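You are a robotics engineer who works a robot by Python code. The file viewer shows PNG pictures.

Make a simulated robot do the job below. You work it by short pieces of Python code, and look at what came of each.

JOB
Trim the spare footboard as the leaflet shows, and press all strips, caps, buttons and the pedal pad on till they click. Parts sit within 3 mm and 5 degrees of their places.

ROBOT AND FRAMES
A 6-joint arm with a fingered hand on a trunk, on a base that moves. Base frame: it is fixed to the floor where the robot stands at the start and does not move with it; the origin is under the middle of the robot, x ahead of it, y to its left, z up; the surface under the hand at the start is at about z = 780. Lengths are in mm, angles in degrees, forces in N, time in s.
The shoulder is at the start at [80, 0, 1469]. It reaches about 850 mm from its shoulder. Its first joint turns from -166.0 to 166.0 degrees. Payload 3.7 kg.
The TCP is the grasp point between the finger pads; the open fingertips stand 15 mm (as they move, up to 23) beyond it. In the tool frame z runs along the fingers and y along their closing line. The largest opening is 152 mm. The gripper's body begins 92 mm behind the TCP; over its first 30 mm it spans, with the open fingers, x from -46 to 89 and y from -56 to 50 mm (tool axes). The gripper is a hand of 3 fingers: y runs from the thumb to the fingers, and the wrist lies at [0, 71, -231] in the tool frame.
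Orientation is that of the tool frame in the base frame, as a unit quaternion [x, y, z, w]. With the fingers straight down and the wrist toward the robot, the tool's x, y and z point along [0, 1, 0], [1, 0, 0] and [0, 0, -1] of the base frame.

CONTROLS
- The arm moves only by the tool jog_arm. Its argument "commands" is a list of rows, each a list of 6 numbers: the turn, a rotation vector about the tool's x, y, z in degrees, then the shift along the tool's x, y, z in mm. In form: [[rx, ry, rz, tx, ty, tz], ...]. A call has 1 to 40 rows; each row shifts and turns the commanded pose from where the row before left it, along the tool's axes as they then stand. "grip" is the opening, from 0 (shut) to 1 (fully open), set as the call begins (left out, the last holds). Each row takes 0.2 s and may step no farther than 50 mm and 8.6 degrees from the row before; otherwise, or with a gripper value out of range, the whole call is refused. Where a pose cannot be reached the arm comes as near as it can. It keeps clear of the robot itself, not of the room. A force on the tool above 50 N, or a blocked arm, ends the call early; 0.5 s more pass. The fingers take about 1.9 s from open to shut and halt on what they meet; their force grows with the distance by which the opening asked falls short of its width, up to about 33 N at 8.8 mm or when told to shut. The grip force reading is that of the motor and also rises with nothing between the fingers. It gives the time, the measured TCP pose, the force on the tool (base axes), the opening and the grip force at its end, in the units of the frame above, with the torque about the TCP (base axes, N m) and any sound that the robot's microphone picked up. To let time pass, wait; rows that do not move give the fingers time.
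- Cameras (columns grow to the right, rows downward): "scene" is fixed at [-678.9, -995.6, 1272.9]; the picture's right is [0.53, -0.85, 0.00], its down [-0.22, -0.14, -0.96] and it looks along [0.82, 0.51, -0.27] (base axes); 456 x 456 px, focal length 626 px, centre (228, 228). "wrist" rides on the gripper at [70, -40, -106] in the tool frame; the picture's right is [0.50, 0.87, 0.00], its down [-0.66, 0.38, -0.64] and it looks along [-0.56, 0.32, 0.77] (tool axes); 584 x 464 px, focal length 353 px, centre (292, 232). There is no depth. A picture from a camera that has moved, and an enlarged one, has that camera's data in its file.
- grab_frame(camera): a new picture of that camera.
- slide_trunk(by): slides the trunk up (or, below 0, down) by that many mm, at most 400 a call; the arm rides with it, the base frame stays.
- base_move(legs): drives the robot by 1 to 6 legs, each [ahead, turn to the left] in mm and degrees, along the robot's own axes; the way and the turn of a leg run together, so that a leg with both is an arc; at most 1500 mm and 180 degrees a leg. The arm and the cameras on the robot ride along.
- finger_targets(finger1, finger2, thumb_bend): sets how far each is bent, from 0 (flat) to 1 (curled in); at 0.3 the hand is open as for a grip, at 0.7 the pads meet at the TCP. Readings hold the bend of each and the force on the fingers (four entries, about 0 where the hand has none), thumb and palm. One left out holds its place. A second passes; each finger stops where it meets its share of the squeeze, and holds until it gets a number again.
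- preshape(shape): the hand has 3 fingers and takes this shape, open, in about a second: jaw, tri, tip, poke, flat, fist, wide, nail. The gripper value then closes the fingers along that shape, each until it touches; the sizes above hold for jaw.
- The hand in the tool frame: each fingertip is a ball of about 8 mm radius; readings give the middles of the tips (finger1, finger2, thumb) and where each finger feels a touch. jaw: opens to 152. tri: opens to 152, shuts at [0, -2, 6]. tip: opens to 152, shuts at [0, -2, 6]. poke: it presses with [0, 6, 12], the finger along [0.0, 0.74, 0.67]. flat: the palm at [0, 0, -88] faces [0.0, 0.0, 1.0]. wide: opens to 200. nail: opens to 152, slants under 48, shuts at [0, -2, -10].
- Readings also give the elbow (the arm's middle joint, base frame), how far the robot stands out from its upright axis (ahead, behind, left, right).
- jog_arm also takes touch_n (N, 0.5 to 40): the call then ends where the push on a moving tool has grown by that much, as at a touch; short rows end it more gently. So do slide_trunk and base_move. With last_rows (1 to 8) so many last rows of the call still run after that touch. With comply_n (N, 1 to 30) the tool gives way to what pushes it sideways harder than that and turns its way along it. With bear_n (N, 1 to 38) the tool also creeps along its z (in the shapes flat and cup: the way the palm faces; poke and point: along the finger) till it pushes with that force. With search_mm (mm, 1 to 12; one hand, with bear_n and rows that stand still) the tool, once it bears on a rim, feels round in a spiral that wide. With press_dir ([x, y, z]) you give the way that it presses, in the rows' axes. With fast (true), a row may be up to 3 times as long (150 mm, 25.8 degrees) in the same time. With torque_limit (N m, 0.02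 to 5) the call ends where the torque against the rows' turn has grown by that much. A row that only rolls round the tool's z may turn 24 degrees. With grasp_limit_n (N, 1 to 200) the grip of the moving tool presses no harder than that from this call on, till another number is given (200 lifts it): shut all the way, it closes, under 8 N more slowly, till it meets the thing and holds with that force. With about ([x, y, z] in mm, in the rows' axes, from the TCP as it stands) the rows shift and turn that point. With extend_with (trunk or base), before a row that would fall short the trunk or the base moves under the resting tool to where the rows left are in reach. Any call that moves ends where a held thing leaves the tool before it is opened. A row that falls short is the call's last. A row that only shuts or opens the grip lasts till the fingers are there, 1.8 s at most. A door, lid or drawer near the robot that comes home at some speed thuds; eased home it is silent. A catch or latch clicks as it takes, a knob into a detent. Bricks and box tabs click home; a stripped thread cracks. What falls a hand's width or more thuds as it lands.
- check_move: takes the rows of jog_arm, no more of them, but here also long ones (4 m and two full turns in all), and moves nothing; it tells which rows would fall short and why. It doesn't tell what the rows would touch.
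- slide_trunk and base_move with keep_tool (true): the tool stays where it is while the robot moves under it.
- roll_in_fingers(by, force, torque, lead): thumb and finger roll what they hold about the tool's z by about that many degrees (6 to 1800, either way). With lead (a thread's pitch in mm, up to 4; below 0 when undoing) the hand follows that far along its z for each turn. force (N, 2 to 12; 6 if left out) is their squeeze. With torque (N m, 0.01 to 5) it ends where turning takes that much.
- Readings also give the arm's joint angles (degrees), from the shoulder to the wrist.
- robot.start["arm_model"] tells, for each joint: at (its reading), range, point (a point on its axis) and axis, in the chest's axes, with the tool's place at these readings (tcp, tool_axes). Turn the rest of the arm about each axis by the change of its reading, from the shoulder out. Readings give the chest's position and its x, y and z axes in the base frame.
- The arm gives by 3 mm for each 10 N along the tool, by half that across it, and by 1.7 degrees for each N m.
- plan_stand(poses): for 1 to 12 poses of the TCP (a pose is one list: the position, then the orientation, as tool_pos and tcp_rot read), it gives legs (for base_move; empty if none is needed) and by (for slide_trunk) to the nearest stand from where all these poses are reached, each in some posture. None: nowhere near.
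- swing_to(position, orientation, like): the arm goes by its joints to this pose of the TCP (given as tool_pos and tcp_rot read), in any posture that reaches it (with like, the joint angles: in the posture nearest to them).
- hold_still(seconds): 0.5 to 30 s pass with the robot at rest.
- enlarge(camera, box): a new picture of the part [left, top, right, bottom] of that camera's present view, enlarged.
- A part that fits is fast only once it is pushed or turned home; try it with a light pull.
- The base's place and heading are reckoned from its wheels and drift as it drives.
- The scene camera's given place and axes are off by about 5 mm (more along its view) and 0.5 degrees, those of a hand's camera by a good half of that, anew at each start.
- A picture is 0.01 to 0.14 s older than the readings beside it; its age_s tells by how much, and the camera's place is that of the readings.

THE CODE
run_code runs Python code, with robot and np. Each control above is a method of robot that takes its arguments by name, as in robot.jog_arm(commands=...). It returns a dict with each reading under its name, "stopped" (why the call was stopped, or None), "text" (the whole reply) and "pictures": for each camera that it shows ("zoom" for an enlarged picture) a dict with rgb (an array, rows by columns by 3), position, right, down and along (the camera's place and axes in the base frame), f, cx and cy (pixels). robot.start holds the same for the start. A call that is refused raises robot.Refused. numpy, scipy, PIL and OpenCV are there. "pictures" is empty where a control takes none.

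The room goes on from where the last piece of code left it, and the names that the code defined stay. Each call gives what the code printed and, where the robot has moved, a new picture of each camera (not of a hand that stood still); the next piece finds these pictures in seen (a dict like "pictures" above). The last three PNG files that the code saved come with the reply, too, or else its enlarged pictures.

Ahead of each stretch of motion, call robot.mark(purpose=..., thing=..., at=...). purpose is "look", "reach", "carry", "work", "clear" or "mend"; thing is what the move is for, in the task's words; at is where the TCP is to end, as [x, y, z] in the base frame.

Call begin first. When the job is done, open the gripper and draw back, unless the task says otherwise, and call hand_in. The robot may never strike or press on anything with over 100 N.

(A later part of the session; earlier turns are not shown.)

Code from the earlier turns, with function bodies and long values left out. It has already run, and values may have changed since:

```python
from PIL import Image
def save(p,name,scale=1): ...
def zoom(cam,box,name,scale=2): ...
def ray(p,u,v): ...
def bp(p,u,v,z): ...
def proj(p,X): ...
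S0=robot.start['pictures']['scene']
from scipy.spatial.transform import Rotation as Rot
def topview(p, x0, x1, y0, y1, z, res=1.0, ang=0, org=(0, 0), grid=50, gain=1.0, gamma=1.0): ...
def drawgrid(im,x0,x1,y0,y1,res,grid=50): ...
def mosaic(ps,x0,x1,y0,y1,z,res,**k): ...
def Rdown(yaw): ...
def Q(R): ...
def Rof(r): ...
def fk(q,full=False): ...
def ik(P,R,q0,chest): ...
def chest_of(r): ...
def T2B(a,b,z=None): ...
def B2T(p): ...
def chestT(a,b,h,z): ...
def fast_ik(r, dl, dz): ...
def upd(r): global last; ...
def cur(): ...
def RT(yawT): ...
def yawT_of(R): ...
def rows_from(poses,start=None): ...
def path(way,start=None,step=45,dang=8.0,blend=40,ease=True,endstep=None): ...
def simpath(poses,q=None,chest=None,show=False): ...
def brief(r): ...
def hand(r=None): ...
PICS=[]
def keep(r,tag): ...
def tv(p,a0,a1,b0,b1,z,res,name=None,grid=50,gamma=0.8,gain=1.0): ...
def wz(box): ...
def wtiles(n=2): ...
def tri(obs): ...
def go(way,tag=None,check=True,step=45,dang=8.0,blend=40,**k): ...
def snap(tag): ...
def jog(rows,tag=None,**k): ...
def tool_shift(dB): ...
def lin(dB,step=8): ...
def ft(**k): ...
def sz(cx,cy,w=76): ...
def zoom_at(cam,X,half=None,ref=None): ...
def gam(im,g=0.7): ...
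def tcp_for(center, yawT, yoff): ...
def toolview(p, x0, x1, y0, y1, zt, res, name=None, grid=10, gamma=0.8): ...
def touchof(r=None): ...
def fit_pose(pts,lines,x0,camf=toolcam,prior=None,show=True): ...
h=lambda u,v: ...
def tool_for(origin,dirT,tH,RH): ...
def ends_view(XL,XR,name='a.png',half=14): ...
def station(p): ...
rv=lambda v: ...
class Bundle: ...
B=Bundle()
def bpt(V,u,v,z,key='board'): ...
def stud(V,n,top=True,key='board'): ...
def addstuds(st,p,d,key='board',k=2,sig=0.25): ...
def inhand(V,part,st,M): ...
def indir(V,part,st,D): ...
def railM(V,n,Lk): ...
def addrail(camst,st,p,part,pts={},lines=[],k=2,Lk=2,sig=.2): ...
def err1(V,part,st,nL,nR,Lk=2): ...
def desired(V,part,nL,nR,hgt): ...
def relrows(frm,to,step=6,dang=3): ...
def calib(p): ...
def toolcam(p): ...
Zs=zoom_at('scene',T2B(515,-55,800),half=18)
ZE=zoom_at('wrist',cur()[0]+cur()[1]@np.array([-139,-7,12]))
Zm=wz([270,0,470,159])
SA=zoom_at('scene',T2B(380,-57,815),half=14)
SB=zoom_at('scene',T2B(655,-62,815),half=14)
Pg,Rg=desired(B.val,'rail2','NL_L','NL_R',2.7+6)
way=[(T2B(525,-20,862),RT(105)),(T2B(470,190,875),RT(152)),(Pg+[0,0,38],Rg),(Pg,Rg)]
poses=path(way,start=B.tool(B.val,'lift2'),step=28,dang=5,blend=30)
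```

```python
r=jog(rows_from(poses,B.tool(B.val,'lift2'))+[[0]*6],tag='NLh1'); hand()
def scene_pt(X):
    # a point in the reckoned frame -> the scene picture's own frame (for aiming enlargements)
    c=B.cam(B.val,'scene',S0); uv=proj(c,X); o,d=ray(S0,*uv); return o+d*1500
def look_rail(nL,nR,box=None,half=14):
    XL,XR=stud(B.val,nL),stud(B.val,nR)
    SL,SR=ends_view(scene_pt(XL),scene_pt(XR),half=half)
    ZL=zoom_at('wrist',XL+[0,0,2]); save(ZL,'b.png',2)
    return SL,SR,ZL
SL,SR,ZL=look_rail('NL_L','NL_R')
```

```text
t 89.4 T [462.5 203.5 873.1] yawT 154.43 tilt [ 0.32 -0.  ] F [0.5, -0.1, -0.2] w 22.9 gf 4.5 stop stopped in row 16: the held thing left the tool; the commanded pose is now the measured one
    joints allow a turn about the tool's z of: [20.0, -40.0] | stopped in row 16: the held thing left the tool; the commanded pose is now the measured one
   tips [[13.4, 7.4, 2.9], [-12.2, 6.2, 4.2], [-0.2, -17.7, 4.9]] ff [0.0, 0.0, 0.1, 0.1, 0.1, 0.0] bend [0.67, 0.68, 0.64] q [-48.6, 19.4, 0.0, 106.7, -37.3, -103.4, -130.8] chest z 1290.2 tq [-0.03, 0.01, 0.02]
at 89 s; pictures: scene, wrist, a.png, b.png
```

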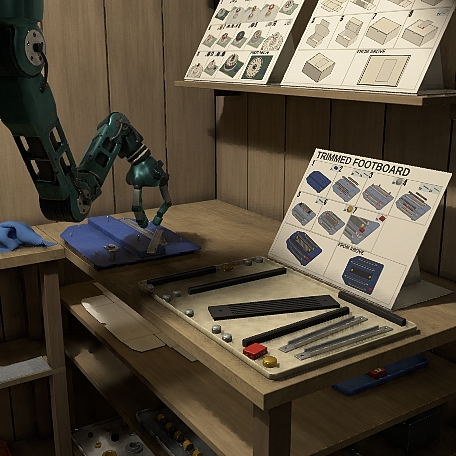

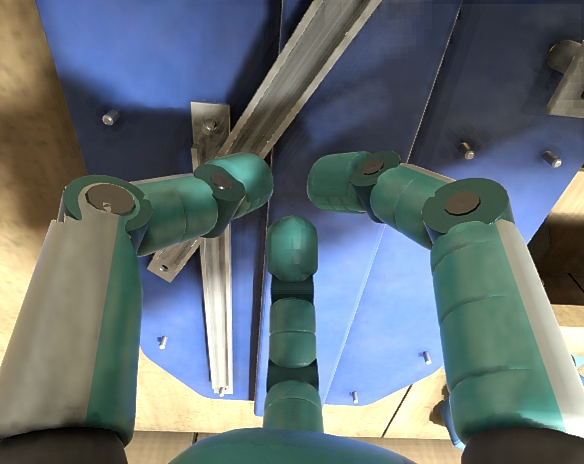

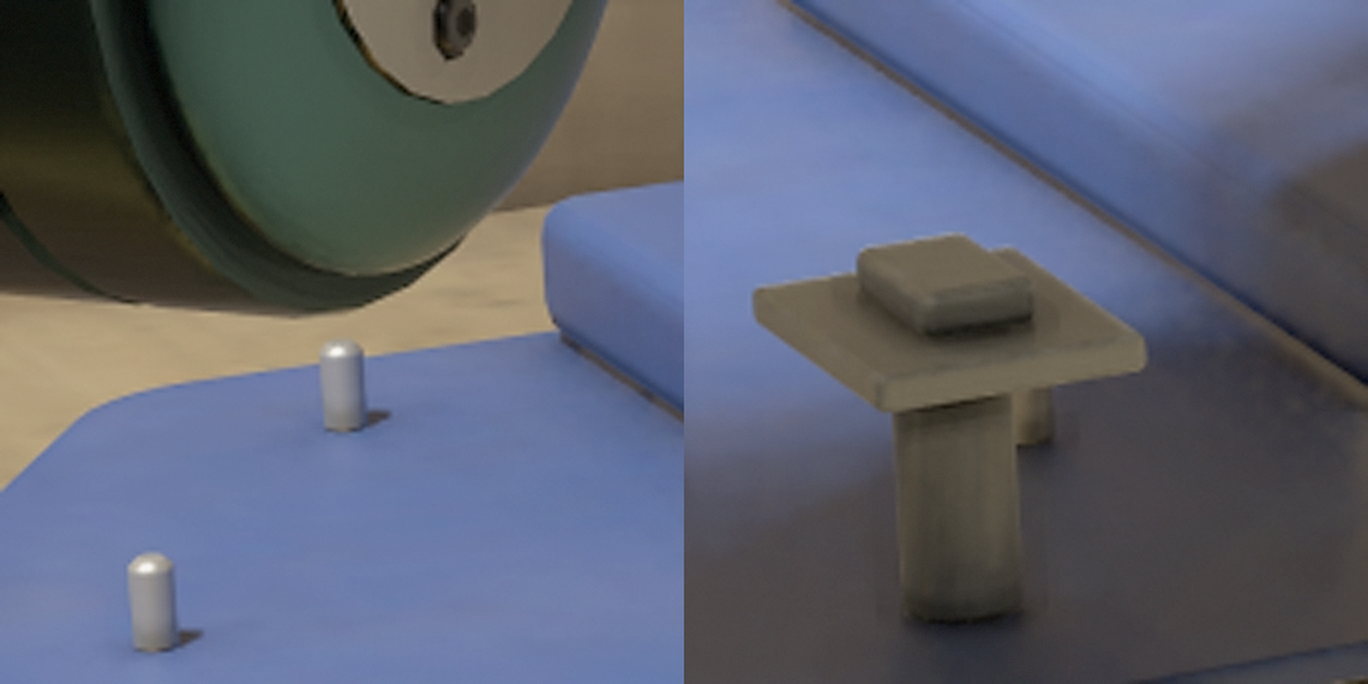

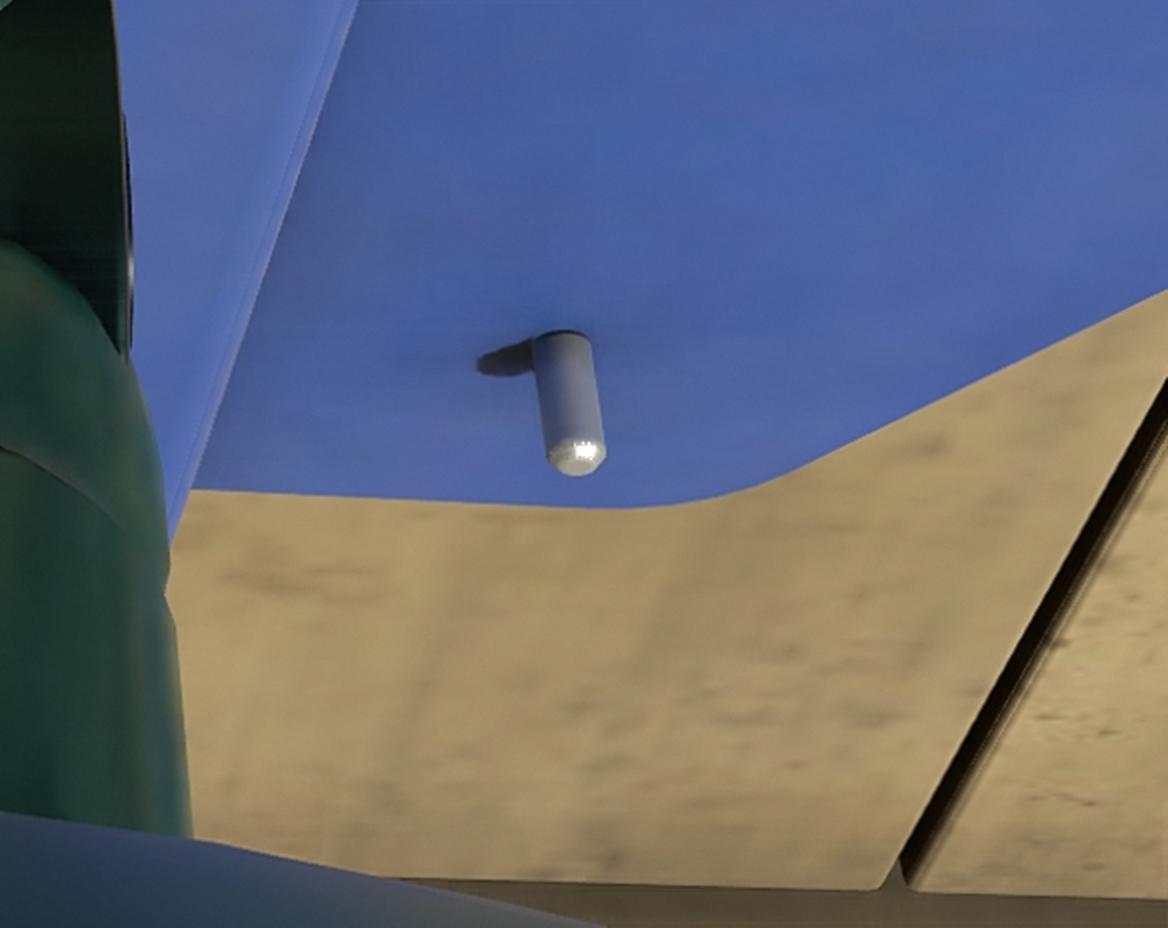

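```python
p=snap('drop1'); c=calib(p)
tv(c,380,620,80,400,825,0.35,'a.png',grid=20)
Zs=zoom_at('scene',scene_pt(T2B(490,200,820)),half=38); save(Zs,'b.png',2)
ZE=wz([130,220,226,296]); save(ZE,'c.png',2)
Zm=wz([200,0,400,159])
ZNL=ZL
```

```text
at 89 s; pictures: a.png, b.png, c.png
```

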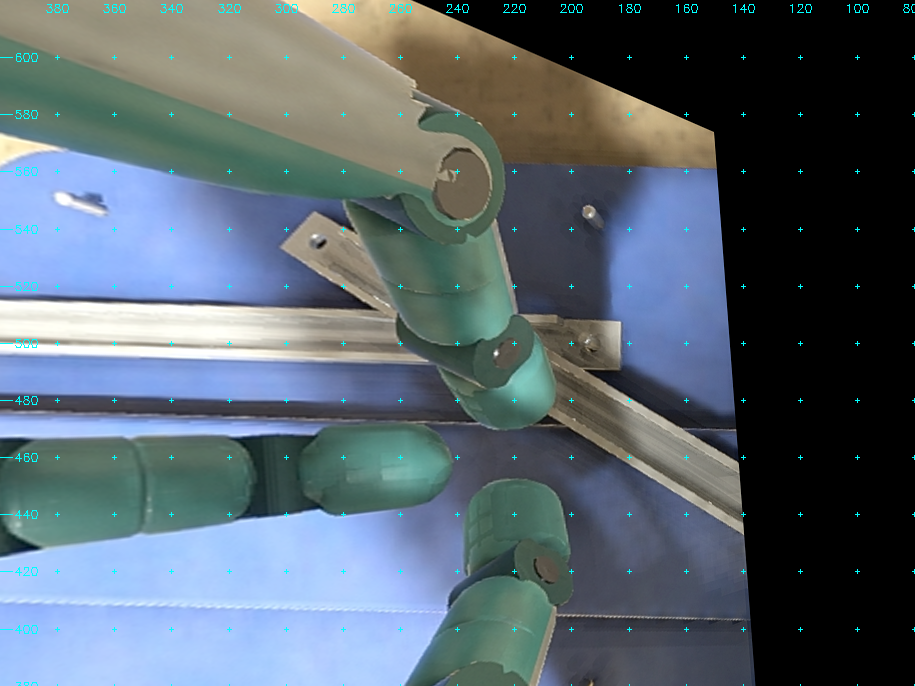

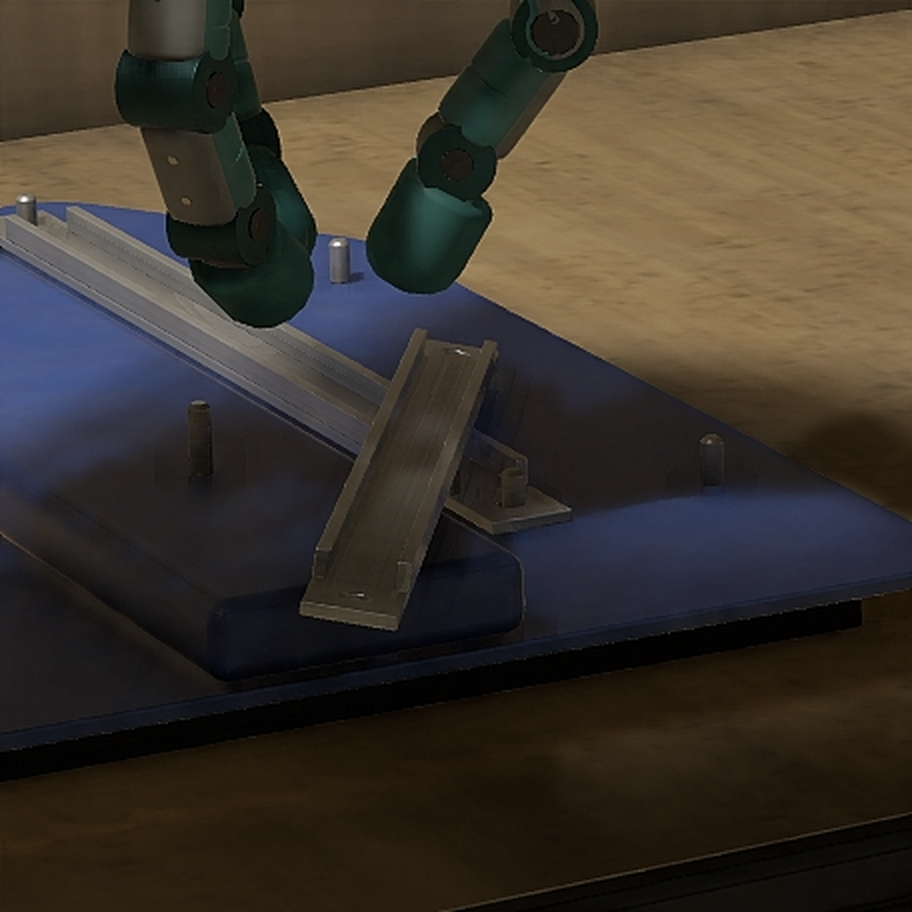

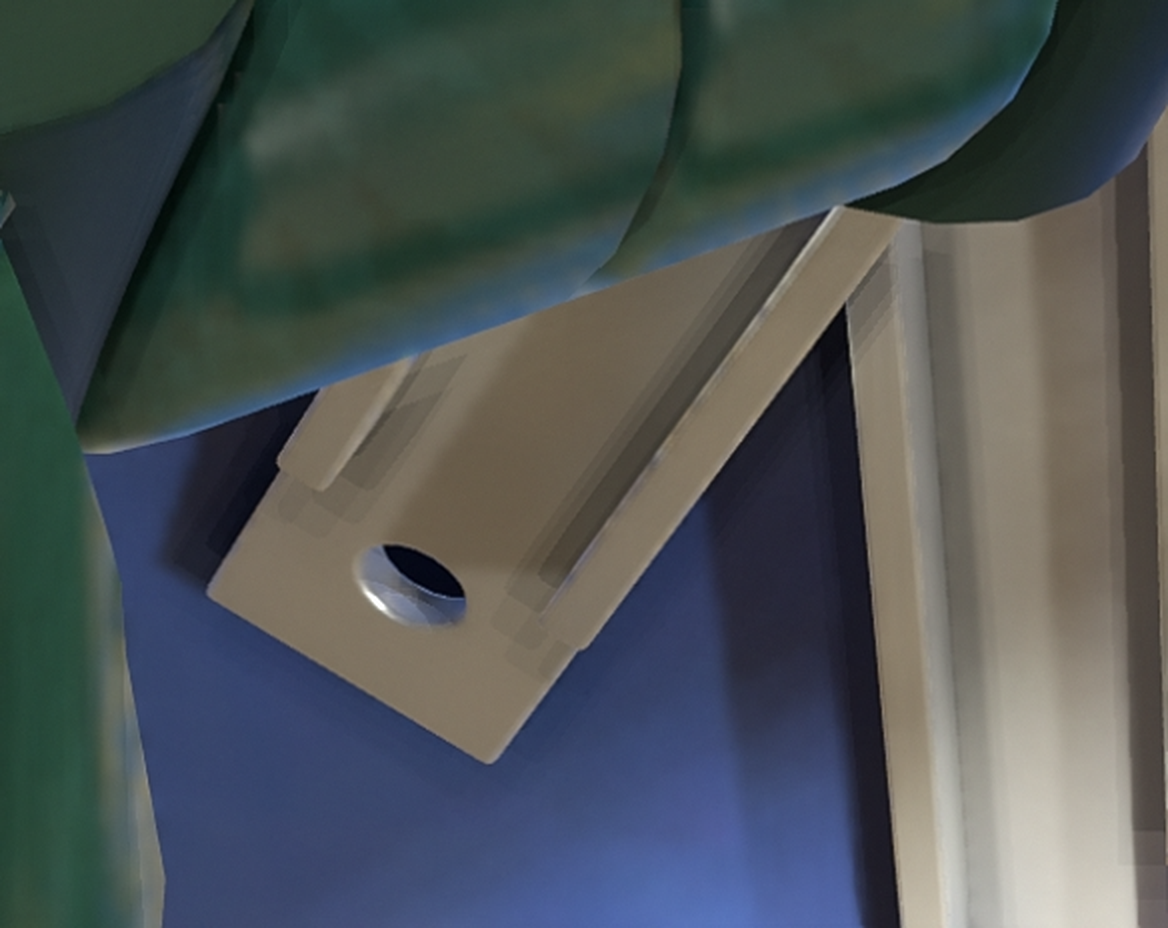

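```python
B.addst('drop1',ZE)
addstuds('drop1',ZNL,dict(NL_L=(577,464),NL_Lb=(562,342)),sig=.25)
addstuds('drop1',p,dict(FS_R=(108.5,119.5),NL_R=(469.5,153),NS_R=(557,162),FS_L=(163,347),NS_L=(428,361)),k=1,sig=.5)
B.solve(free=['board','st_drop1','wrist','dims','scene','odo']); print(B.val['board'],B.val['st_drop1'])
def camB(st):
    return lambda p:B.cam(B.val,'scene' if p.get('cam')=='scene' else st,p)
V=B.val; M=lambda n,Lk=2:railM(V,n,Lk)
pts=[(ZE,h(207,595),M('c-')),(ZE,h(490,766),M('c+')),(ZE,h(411,586),M('h')),(ZE,h(277,466),M('w-')),(ZE,h(585,651),M('w+')),
     (Zs,h(300,602),M('C+')),(Zs,h(398,617),M('C-')),(Zs,h(397,631),M('B-')),(Zs,h(353,595),M('H')),(Zs,h(415,328),M('w+')),(Zs,h(497,342),M('w-')),(Zs,h(315,548),M('W+'))]
x0=np.r_[T2B(545,305,810),np.degrees(Rot.from_matrix(RT(148)).as_rotvec())]
tW,RW=fit_pose(pts,[],x0,camf=camB('drop1'))
for n in ('h','H'): print(n,B2T(tW+RW@M(n)))
ctr=tW+RW@[138.9,0,0]; print('centre',B2T(ctr),'X',B2T(RW[:,0]),'Y',B2T(RW[:,1]),'Z',B2T(RW[:,2]))
for x in (-40,-16,0,16,40):
    print(x,[B2T(tW+RW@[138.9+x,y,2.7]).round(1).tolist() for y in (-16,17)])
print('ridge far edge',B2T(bpt(V,35,-15,18)),'M_R',B2T(stud(V,'M_R')),'FL_R',B2T(stud(V,'FL_R')))
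```

```text
rms 0.7
   drop1 NS_L [0.45 1.31]
[436.06 202.6   -1.45 804.36] [-0.05  0.7   1.1  -0.15  0.05 -0.  ]
pose [ 619.7    55.46  810.26   51.31 -163.04  -11.81] res [-0.05  0.05  0.03 -0.1   0.14  0.08  0.06  0.02 -0.12 -0.06  0.15 -0.17 -0.11 -0.09 -0.33 -0.19  0.16  0.48  0.11  0.07 -0.08 -0.12  0.14 -0.02]
h [541.97 305.56 810.26]
H [402.91  67.01 838.7 ]
centre [472.39 186.19 824.49] X [-0.5  -0.86  0.1 ] Y [-0.84  0.51  0.18] Z [-0.2   0.   -0.98]
-40 [[505.3, 212.4, 814.9], [477.6, 229.3, 820.7]]
-16 [[493.3, 191.8, 817.4], [465.6, 208.6, 823.2]]
0 [[485.3, 178.0, 819.0], [457.5, 194.9, 824.8]]
16 [[477.3, 164.3, 820.7], [449.5, 181.1, 826.5]]
40 [[465.3, 143.6, 823.1], [437.5, 160.5, 828.9]]
ridge far edge [470.67 186.72 822.36] M_R [436.29 211.72 837.72] FL_R [503.74 200.89 814.53]
at 89 s; pictures: none, as the robot has not moved
```

```python
Rg=RW.copy(); Pg=tW+RW@[138.9+9,0,0]-Rg@np.array([0,-5.5,11.8])
pre=Pg-Rg[:,2]*16
frm=B.tool(B.val,'drop1')
poses=path([(pre+[0,0,4],Rg),(pre,Rg)],start=frm,step=12,dang=4,blend=6); print(B2T(Pg),simpath(poses+[(Pg,Rg)],show=True))
```

```text
[463. 202. 873.] 154 [ -48.   20.    0.  106.  -37. -104. -131.] 0.0 [239. -14. 981.]
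[464. 196. 869.] 152 [ -46.   21.    0.  104.  -35. -106. -131.] 0.0 [246. -17. 984.]
[466. 190. 864.] 151 [ -44.   22.    0.  101.  -33. -107. -131.] 0.0 [253. -20. 987.]
[468. 185. 860.] 150 [ -43.   23.    0.   98.  -32. -108. -131.] 0.0 [260. -24. 990.]
[469. 181. 856.] 149 [ -42.   24.    0.   97.  -31. -108. -131.] 0.0 [264. -27. 992.]
[469. 181. 854.] 149 [ -42.   24.    0.   96.  -31. -108. -131.] 0.0 [264. -27. 992.]
[466. 181. 838.] 149 [ -42.   22.    0.   95.  -30. -105. -129.] 0.0 [256. -27. 988.]
[465.65 181.25 837.93] {'err': np.float64(0.0), 'elbow_z': 981, 'j6': -108, 'j7': 131, 'q': array([ -41.77,   22.46,    0.  ,   94.77,  -30.32, -105.48, -129.39])}
at 89 s; pictures: none, as the robot has not moved
```

```python
robot.mark(purpose='mend',thing='second long channel',at=Pg.tolist())
r=jog(rows_from(poses,frm)+[[0]*6],grip=0.28,tag='re1'); hand()
p=PICS[-1]; P,R=station(p); print(B2T(P),R.T@(tW+RW@[138.9,0,0]-P),np.degrees(Rot.from_matrix(R.T@RW).as_rotvec()))
toolview(p,-170,90,-70,60,(R.T@(tW+RW@[138.9,0,-6.05]-P))[2],0.25,'a.png')
```

```text
t 91.1 T [467.1 179.6 853.1] yawT 148.63 tilt [-11.7   0.1] F [-0.4, 0.6, -0.8] w 41.7 gf 0.1 stop None
    joints allow a turn about the tool's z of: [10.0, -50.0]
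   tips [[25.8, 14.2, 5.7], [-24.8, 14.7, 5.9], [-0.1, -30.3, 5.6]] ff [0.0, 0.0, 0.0, 0.0, 0.0, 0.1] bend [0.59, 0.59, 0.59] q [-41.2, 24.1, 0.0, 95.7, -30.4, -107.6, -131.1] chest z 1289.0 tq [-0.01, 0.0, -0.01]
[466.96 180.07 853.5 ] [-10.95  -6.54  27.31] [ 0.04  0.01 -0.06]
at 91 s; pictures: scene, wrist, a.png
```

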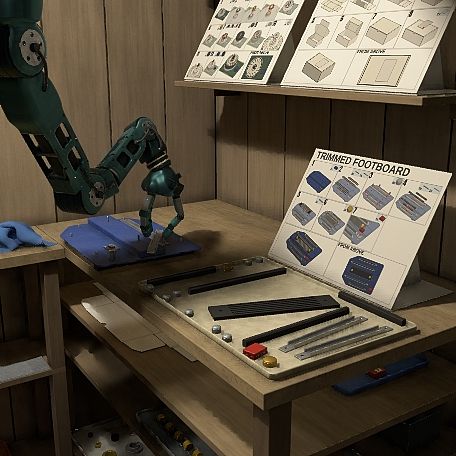

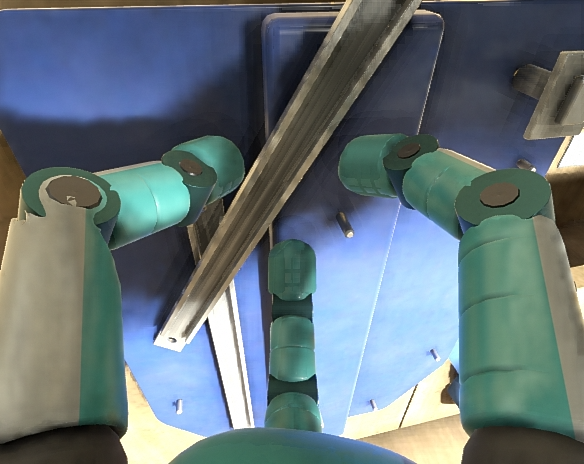

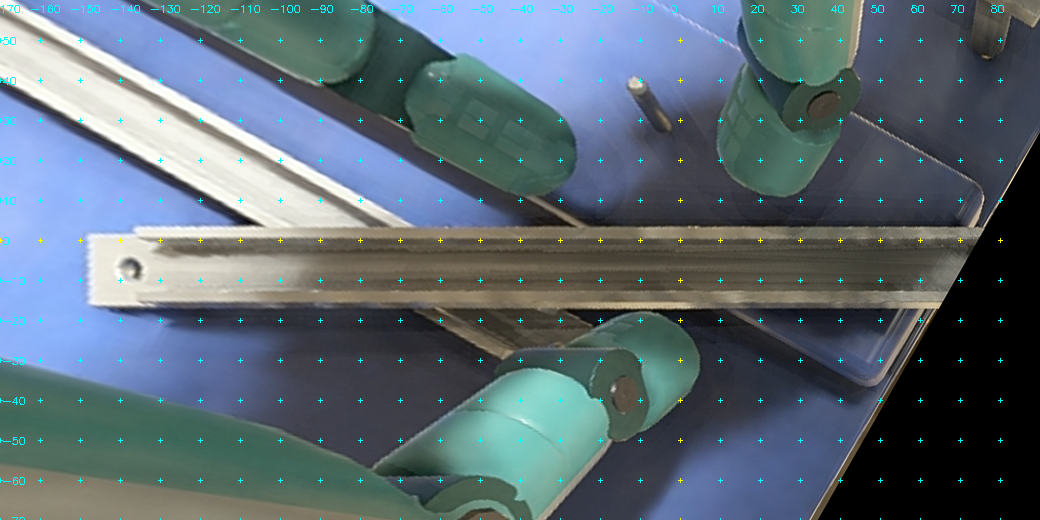

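```python
r=jog([[0,0,0,0,-0.7,5],[0,0,0,0,0,4]]+[[0,0,0,0,0,1.8]]*6,touch_n=4); hand()
p=snap('re2'); P,R=station(p); print(R.T@(tW+RW@[138.9,0,0]-P))
```

```text
t 93.4 T [465.4 182.5 839. ] yawT 148.76 tilt [-11.61   0.33] F [-0.1, -0.5, 2.5] w 41.8 gf 0.0 stop stopped in row 8: the force on the tool changed by as much as was asked; the commanded pose now lies on the row's line, as far along as the tool got
    touch: [-, [-27.4, 10.0, 17.0], -] | joints allow a turn about the tool's z of: [20.0, -50.0] | stopped in row 8: the force on the tool changed by as much as was asked; the commanded pose now lies on the row's line, as far along as the tool got
   tips [[25.8, 14.2, 5.7], [-24.8, 14.7, 5.9], [-0.1, -30.3, 5.6]] ff [0.1, 1.5, 0.1, 0.0, 0.0, 0.1] bend [0.59, 0.59, 0.59] q [-41.5, 22.8, 0.0, 94.3, -30.0, -105.3, -129.4] chest z 1289.0 tq [0.03, -0.04, -0.01]
[-8.17 -6.7  12.14]
at 93 s; pictures: scene, wrist
```

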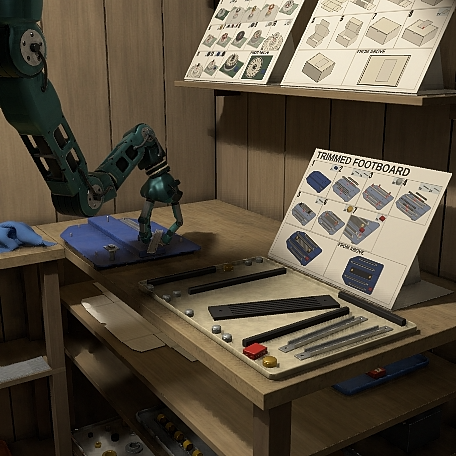

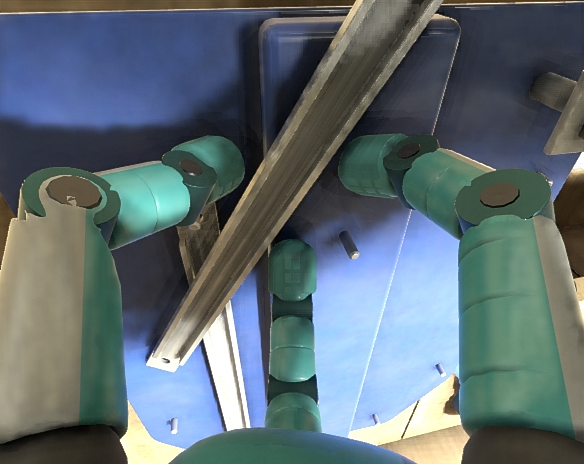

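```python
r=jog([[0,0,0,0,0,1.2]]*3+[[0]*6]*2,grip=0.1,grasp_limit_n=2); hand()
p=snap('re3'); P,R=station(p); print(R.T@(tW+RW@[138.9,0,0]-P))
Zs=zoom_at('scene',scene_pt(T2B(468,182,830)),half=19); save(Zs,'b.png',2)
```

```text
t 94.4 T [465.5 182.5 836.8] yawT 148.79 tilt [-11.44   0.48] F [0.8, 1.5, 5.8] w 30.8 gf 1.6 stop None
    mean force: [-0.13, 1.6, 5.16] | touch: [[18.9, 3.6, 4.8], [-20.2, 7.1, 13.0], [1.2, -14.6, 6.2]] | joints allow a turn about the tool's z of: [20.0, -50.0]
   tips [[18.9, 11.2, 4.5], [-18.8, 10.7, 5.1], [-0.4, -22.3, 6.7]] ff [1.0, 5.6, 0.0, 0.0, 1.7, 0.0] bend [0.63, 0.63, 0.62] q [-41.4, 22.7, 0.0, 94.1, -29.8, -104.9, -129.2] chest z 1289.2 tq [0.13, -0.06, -0.01]
[-7.36 -6.02 10.16]
at 94 s; pictures: scene, wrist, b.png
```

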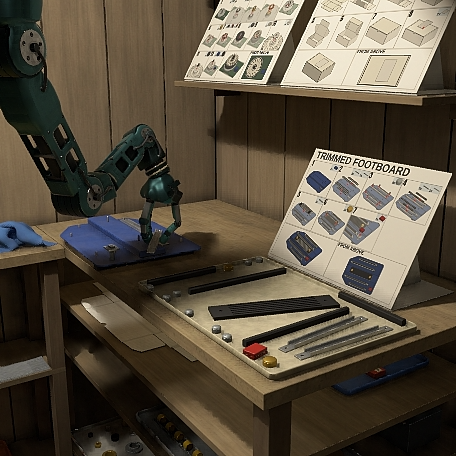

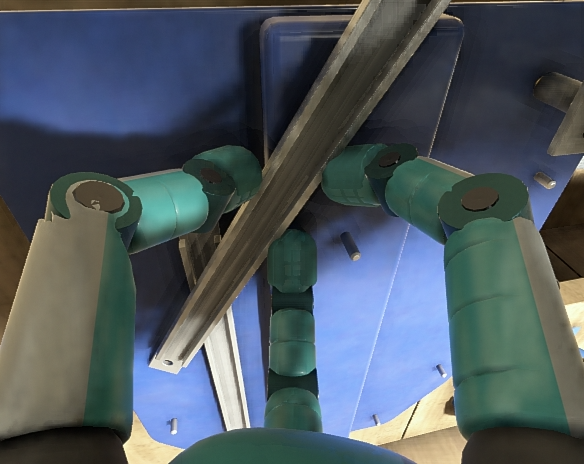

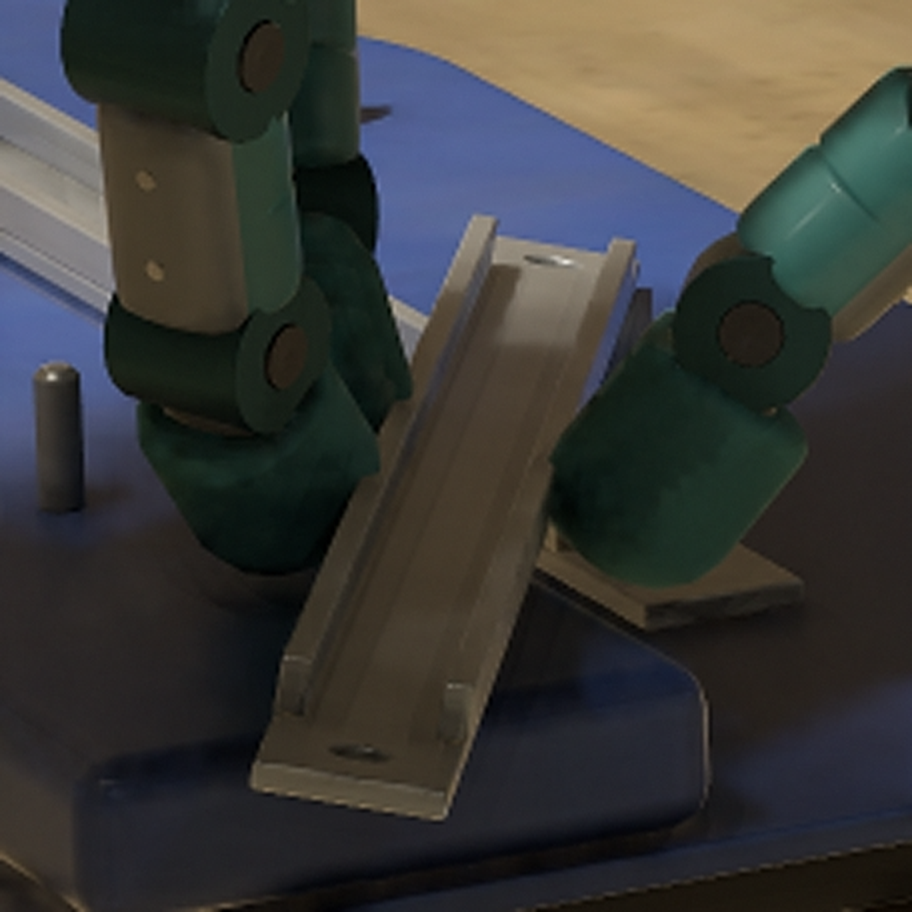

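```python
r=jog([[0]*6]*3,grip=0.08,grasp_limit_n=9); hand()
robot.mark(purpose='carry',thing='second long channel',at=T2B(365,335,825).tolist())
r=jog(lin([0,0,4],4)+lin([0,0,16],8)+[[0]*6],tag='re4'); hand()
ZE=zoom_at('wrist',cur()[0]+cur()[1]@np.array([-146,-7,11])); save(ZE,'a.png',2)
Zm=wz([270,0,470,159]); save(Zm,'b.png',2)
Zs=zoom_at('scene',scene_pt(T2B(468,182,850)),half=19); save(Zs,'c.png',2)
```

```text
t 95.5 T [465.  181.  835.7] yawT 148.78 tilt [-11.45   0.32] F [1.2, 0.4, 3.1] w 28.6 gf 9.2 stop None
    mean force: [0.52, 1.19, 4.25] | touch: [[16.8, 2.9, 4.4], [-16.1, 2.7, 6.8], [0.6, -16.0, 5.2]] | joints allow a turn about the tool's z of: [20.0, -50.0]
   tips [[16.1, 9.5, 5.1], [-16.1, 8.9, 3.6], [-0.4, -22.3, 6.7]] ff [5.0, 7.3, 0.1, 0.0, 9.5, 0.1] bend [0.65, 0.66, 0.62] q [-41.5, 22.7, 0.0, 94.1, -30.0, -104.9, -129.1] chest z 1289.4 tq [0.01, -0.04, 0.04]
t 96.5 T [465.  181.6 854. ] yawT 148.64 tilt [-11.62   0.18] F [-0.9, 0.6, -0.6] w 27.8 gf 9.1 stop None
    touch: [[13.3, 2.9, 3.8], [-15.1, 2.7, 3.4], [-0.3, -16.9, 5.7]] | joints allow a turn about the tool's z of: [10.0, -50.0]
   tips [[14.2, 9.0, 4.7], [-14.5, 8.1, 4.8], [-0.4, -22.3, 6.7]] ff [5.2, 4.6, 0.1, 0.1, 9.7, 0.1] bend [0.67, 0.67, 0.62] q [-41.5, 23.7, 0.0, 96.7, -30.6, -108.1, -131.1] chest z 1289.4 tq [-0.02, 0.0, -0.02]
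at 97 s; pictures: scene, wrist, a.png, b.png, c.png
```

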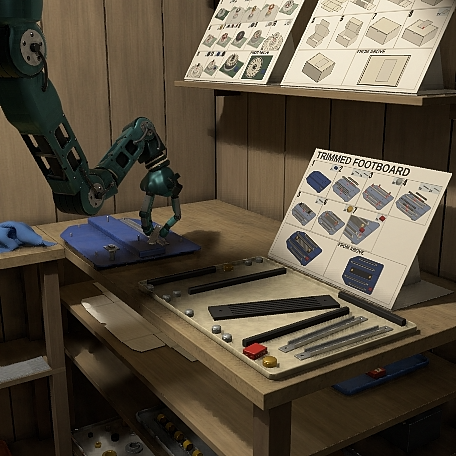

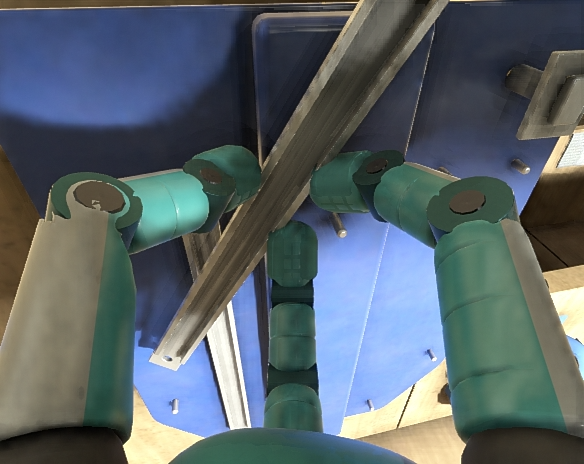

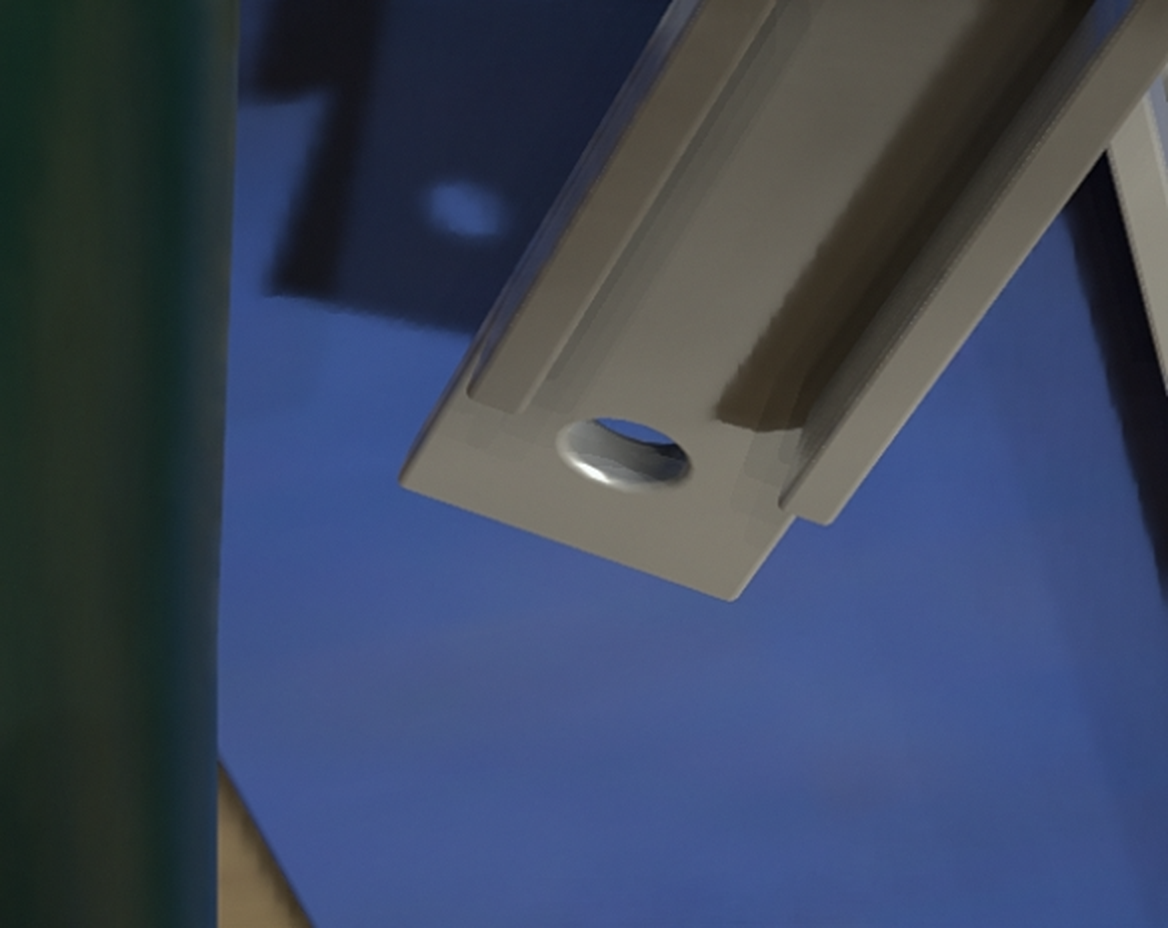

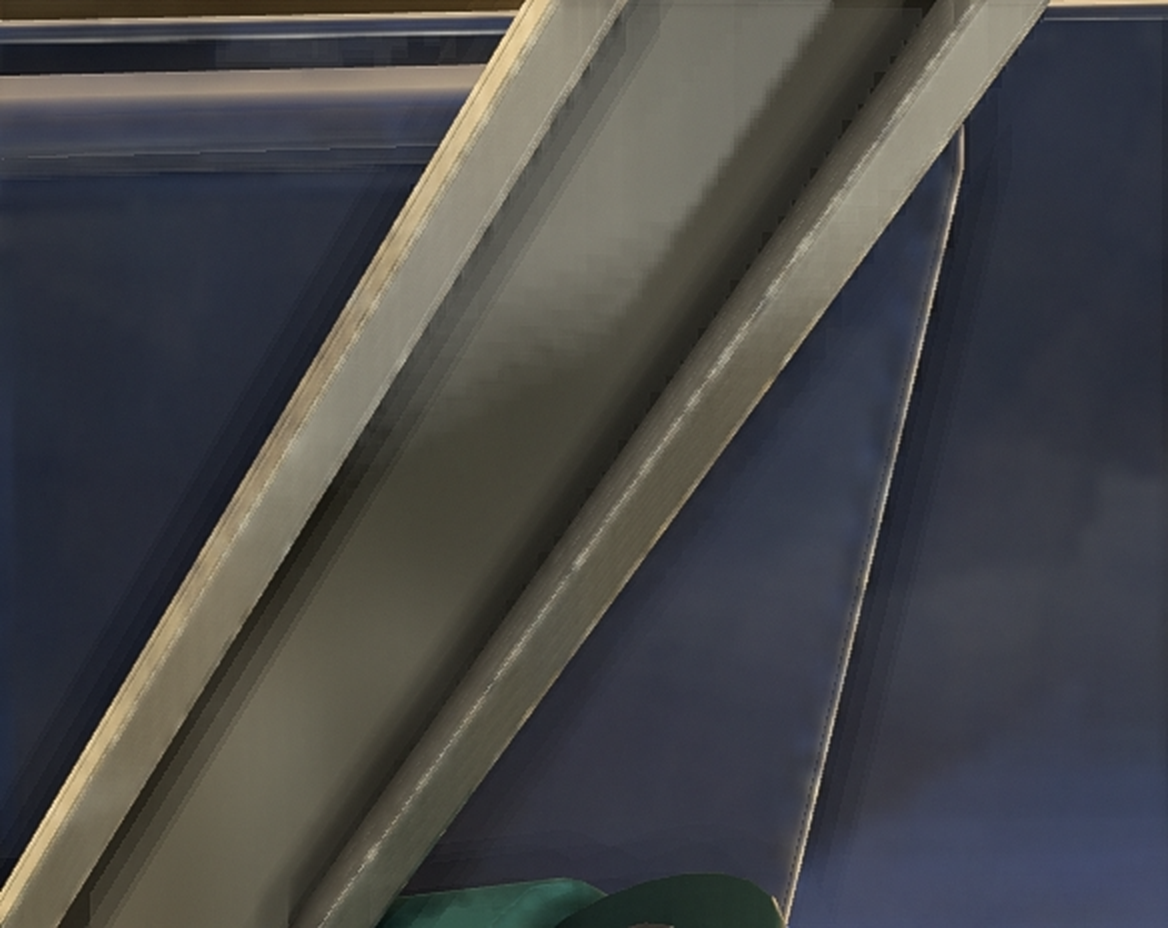

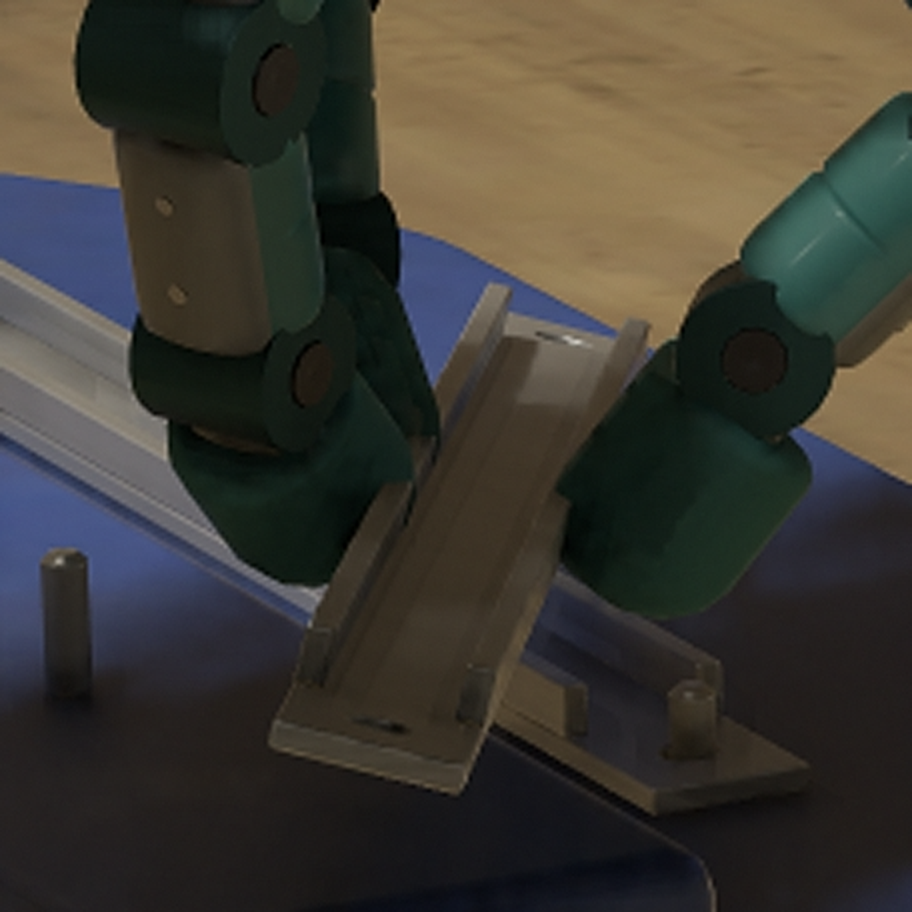

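```python
B.addst('re4',ZE); B.par('rail3',[-146,-7,11,-3,0,0],[10,5,5,10,3,3])
addrail('re4','re4',ZE,'rail3',{'c-':(400,485),'c+':(734,603),'h':(624,455),'w+':(830,526),'w-':(468,397)},[('w+',(1168,66)),('b-',(672,0))])
addrail('re4','re4',Zm,'rail3',{},[('w+',(1052,0)),('w+',(402,893)),('w-',(552,0)),('w-',(3,915)),('b-',(527,0)),('b-',(0,888))])
addrail('scene','re4',Zs,'rail3',{'C+':(273,720),'B+':(269,746),'C-':(468,766),'B-':(460,795),'H':(380,725),'w+':(490,283),'w-':(648,323)})
B.solve(free=['rail3','st_re4']); print(B.val['rail3'],B.val['st_re4'])
def desired(V,part,nL,nR,hgt,roll=0):
    A=stud(V,nL); C=stud(V,nR); d=B2T(C)-B2T(A); x=V[part]
    Rp=RT(np.degrees(np.arctan2(d[1],d[0]))-90)@rv([roll,0,0]); R=Rp@rv(x[3:]).T
    return A+[0,0,hgt]-R@x[:3],R
Pg,Rg=desired(B.val,'rail3','NL_L','NL_R',2.7+6,roll=7); print(B2T(Pg),yawT_of(Rg))
frm=B.tool(B.val,'re4')
way=[(frm[0]+T2B(-5,20,16),RT(153)),(Pg+T2B(10,0,36),Rg),(Pg+[0,0,20],Rg),(Pg,Rg)]
poses=path(way,start=frm,step=22,dang=4,blend=24); print(len(poses),simpath(poses))
x=B.val['rail3']
for P,R in poses: print([B2T(P+R@(x[:3]+rv(x[3:])@[s,0,2.7])).round(0).tolist() for s in (-11,139,289)])
```

```text
rms 0.68
   drop1 NS_L [0.45 1.31]
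[-145.81   -5.73   13.38   -4.93    1.83   -0.21] [-0.16 -0.14 -0.75 -0.04  0.05 -0.03]
[363.56 335.93 830.44] 178.25028096380763
14 {'err': np.float64(0.0), 'elbow_z': 966, 'j6': -108, 'j7': 131, 'q': array([ -76.21,   13.64,    0.  ,  100.61,  -46.81,  -88.82, -120.18])}
[[543.0, 317.0, 825.0], [470.0, 188.0, 842.0], [397.0, 58.0, 860.0]]
[[541.0, 325.0, 835.0], [470.0, 194.0, 848.0], [398.0, 62.0, 861.0]]
[[538.0, 333.0, 845.0], [469.0, 200.0, 853.0], [400.0, 67.0, 861.0]]
[[529.0, 346.0, 853.0], [464.0, 211.0, 857.0], [399.0, 76.0, 861.0]]
[[510.0, 368.0, 854.0], [453.0, 229.0, 857.0], [396.0, 90.0, 860.0]]
[[491.0, 389.0, 855.0], [442.0, 247.0, 857.0], [393.0, 105.0, 859.0]]
[[471.0, 410.0, 856.0], [431.0, 265.0, 857.0], [390.0, 121.0, 858.0]]
[[452.0, 430.0, 857.0], [419.0, 283.0, 857.0], [387.0, 137.0, 857.0]]
[[432.0, 450.0, 857.0], [408.0, 302.0, 857.0], [385.0, 153.0, 857.0]]
[[412.0, 469.0, 857.0], [397.0, 320.0, 857.0], [382.0, 170.0, 857.0]]
[[391.0, 487.0, 856.0], [385.0, 337.0, 856.0], [379.0, 188.0, 856.0]]
[[378.0, 493.0, 840.0], [374.0, 343.0, 840.0], [370.0, 193.0, 840.0]]
[[376.0, 493.0, 827.0], [372.0, 343.0, 827.0], [368.0, 193.0, 827.0]]
[[376.0, 493.0, 821.0], [372.0, 343.0, 821.0], [368.0, 193.0, 821.0]]
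at 97 s; pictures: none, as the robot has not moved
```

```python
r=jog(rows_from(poses,frm)+[[0]*6],tag='NLh1'); hand()
SL,SR,ZL=look_rail('NL_L','NL_R')
```

```text
t 99.7 T [364.  336.1 832.5] yawT 177.65 tilt [11.77  1.98] F [0.6, 0.6, 0.3] w 27.5 gf 9.4 stop None
    touch: [[14.0, 1.6, 5.4], [-14.1, 1.8, 4.0], [-0.2, -16.9, 5.9]] | joints allow a turn about the tool's z of: [40.0, -50.0]
   tips [[14.2, 9.0, 4.7], [-13.9, 8.2, 4.4], [-0.4, -22.3, 6.7]] ff [5.2, 4.7, 0.1, 0.1, 9.9, 0.1] bend [0.67, 0.67, 0.62] q [-75.7, 13.7, 0.0, 100.9, -46.4, -88.8, -120.1] chest z 1289.4 tq [0.01, 0.02, -0.02]
at 100 s; pictures: scene, wrist, a.png, b.png
```

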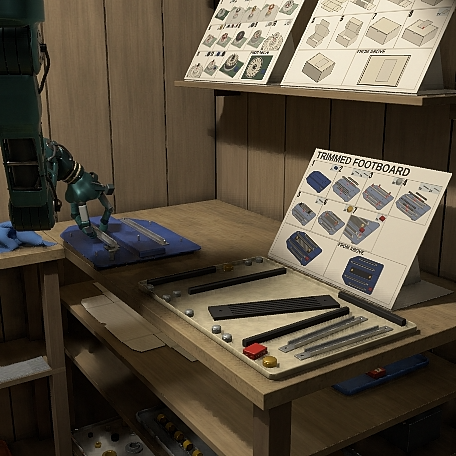

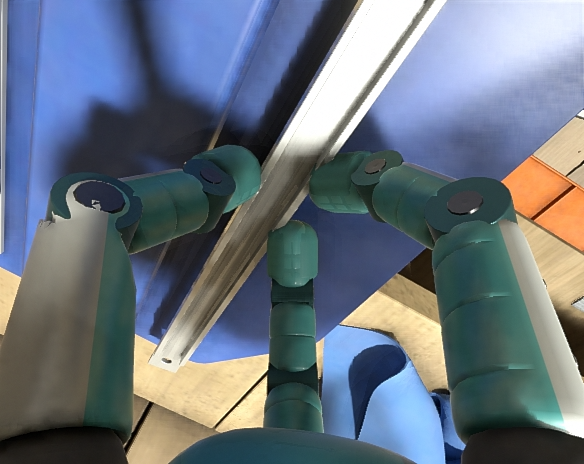

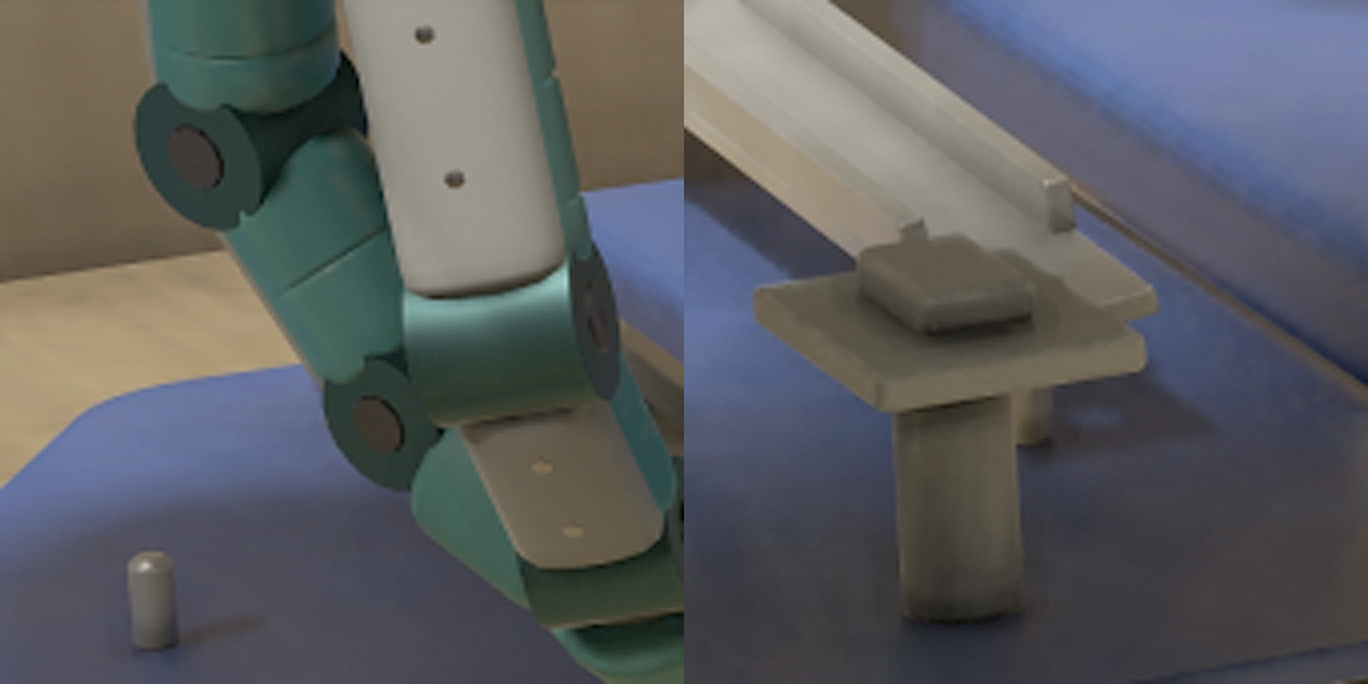

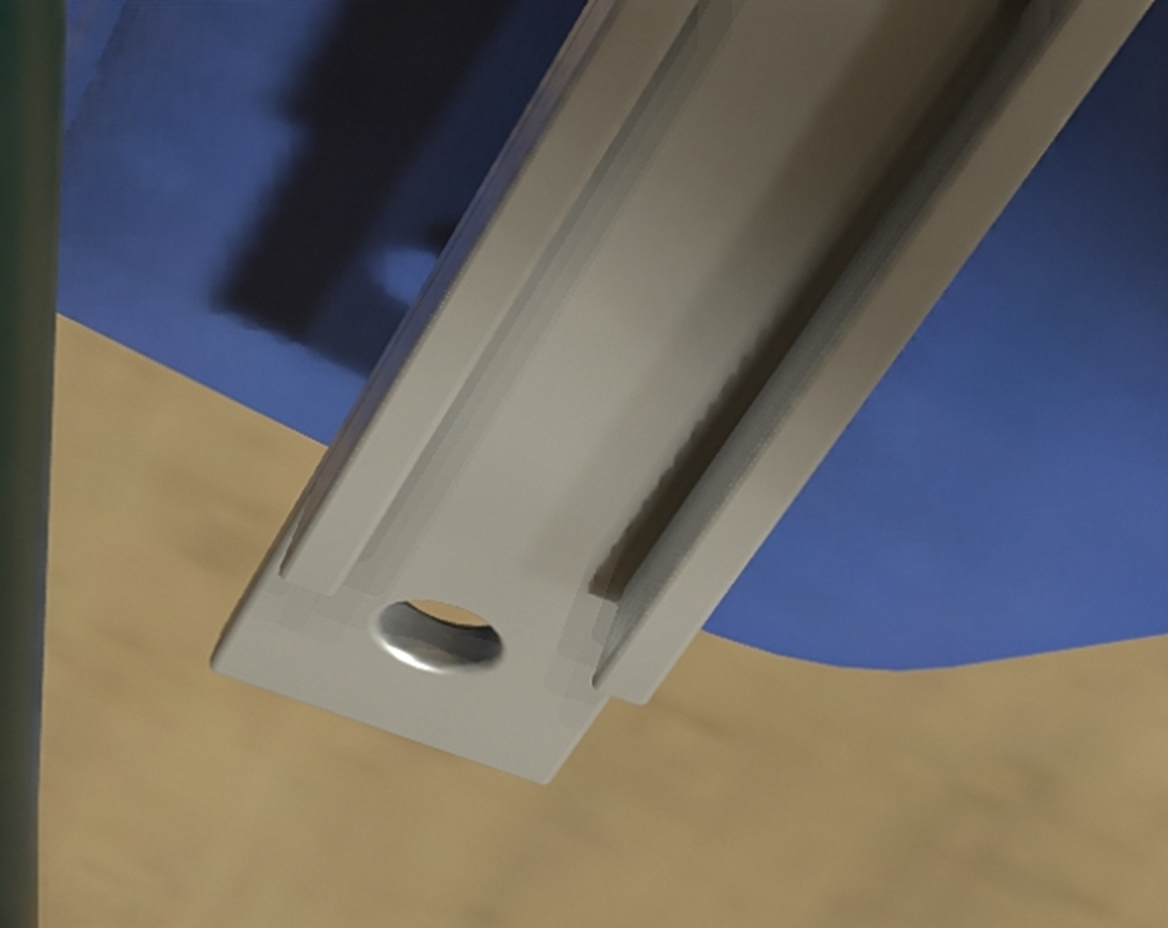

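```python
ZA=wz([300,200,470,335]); save(ZA,'a.png',2)
ZB=wz([450,80,584,186]); save(ZB,'b.png',2)
ZC=wz([0,0,200,159]); save(ZC,'c.png',2)
def obs_pic(st,tag):
    return [o[2] for o in B.obs if o[1]==st and o[6]==tag][0]
```

```text
at 100 s; pictures: a.png, b.png, c.png
```

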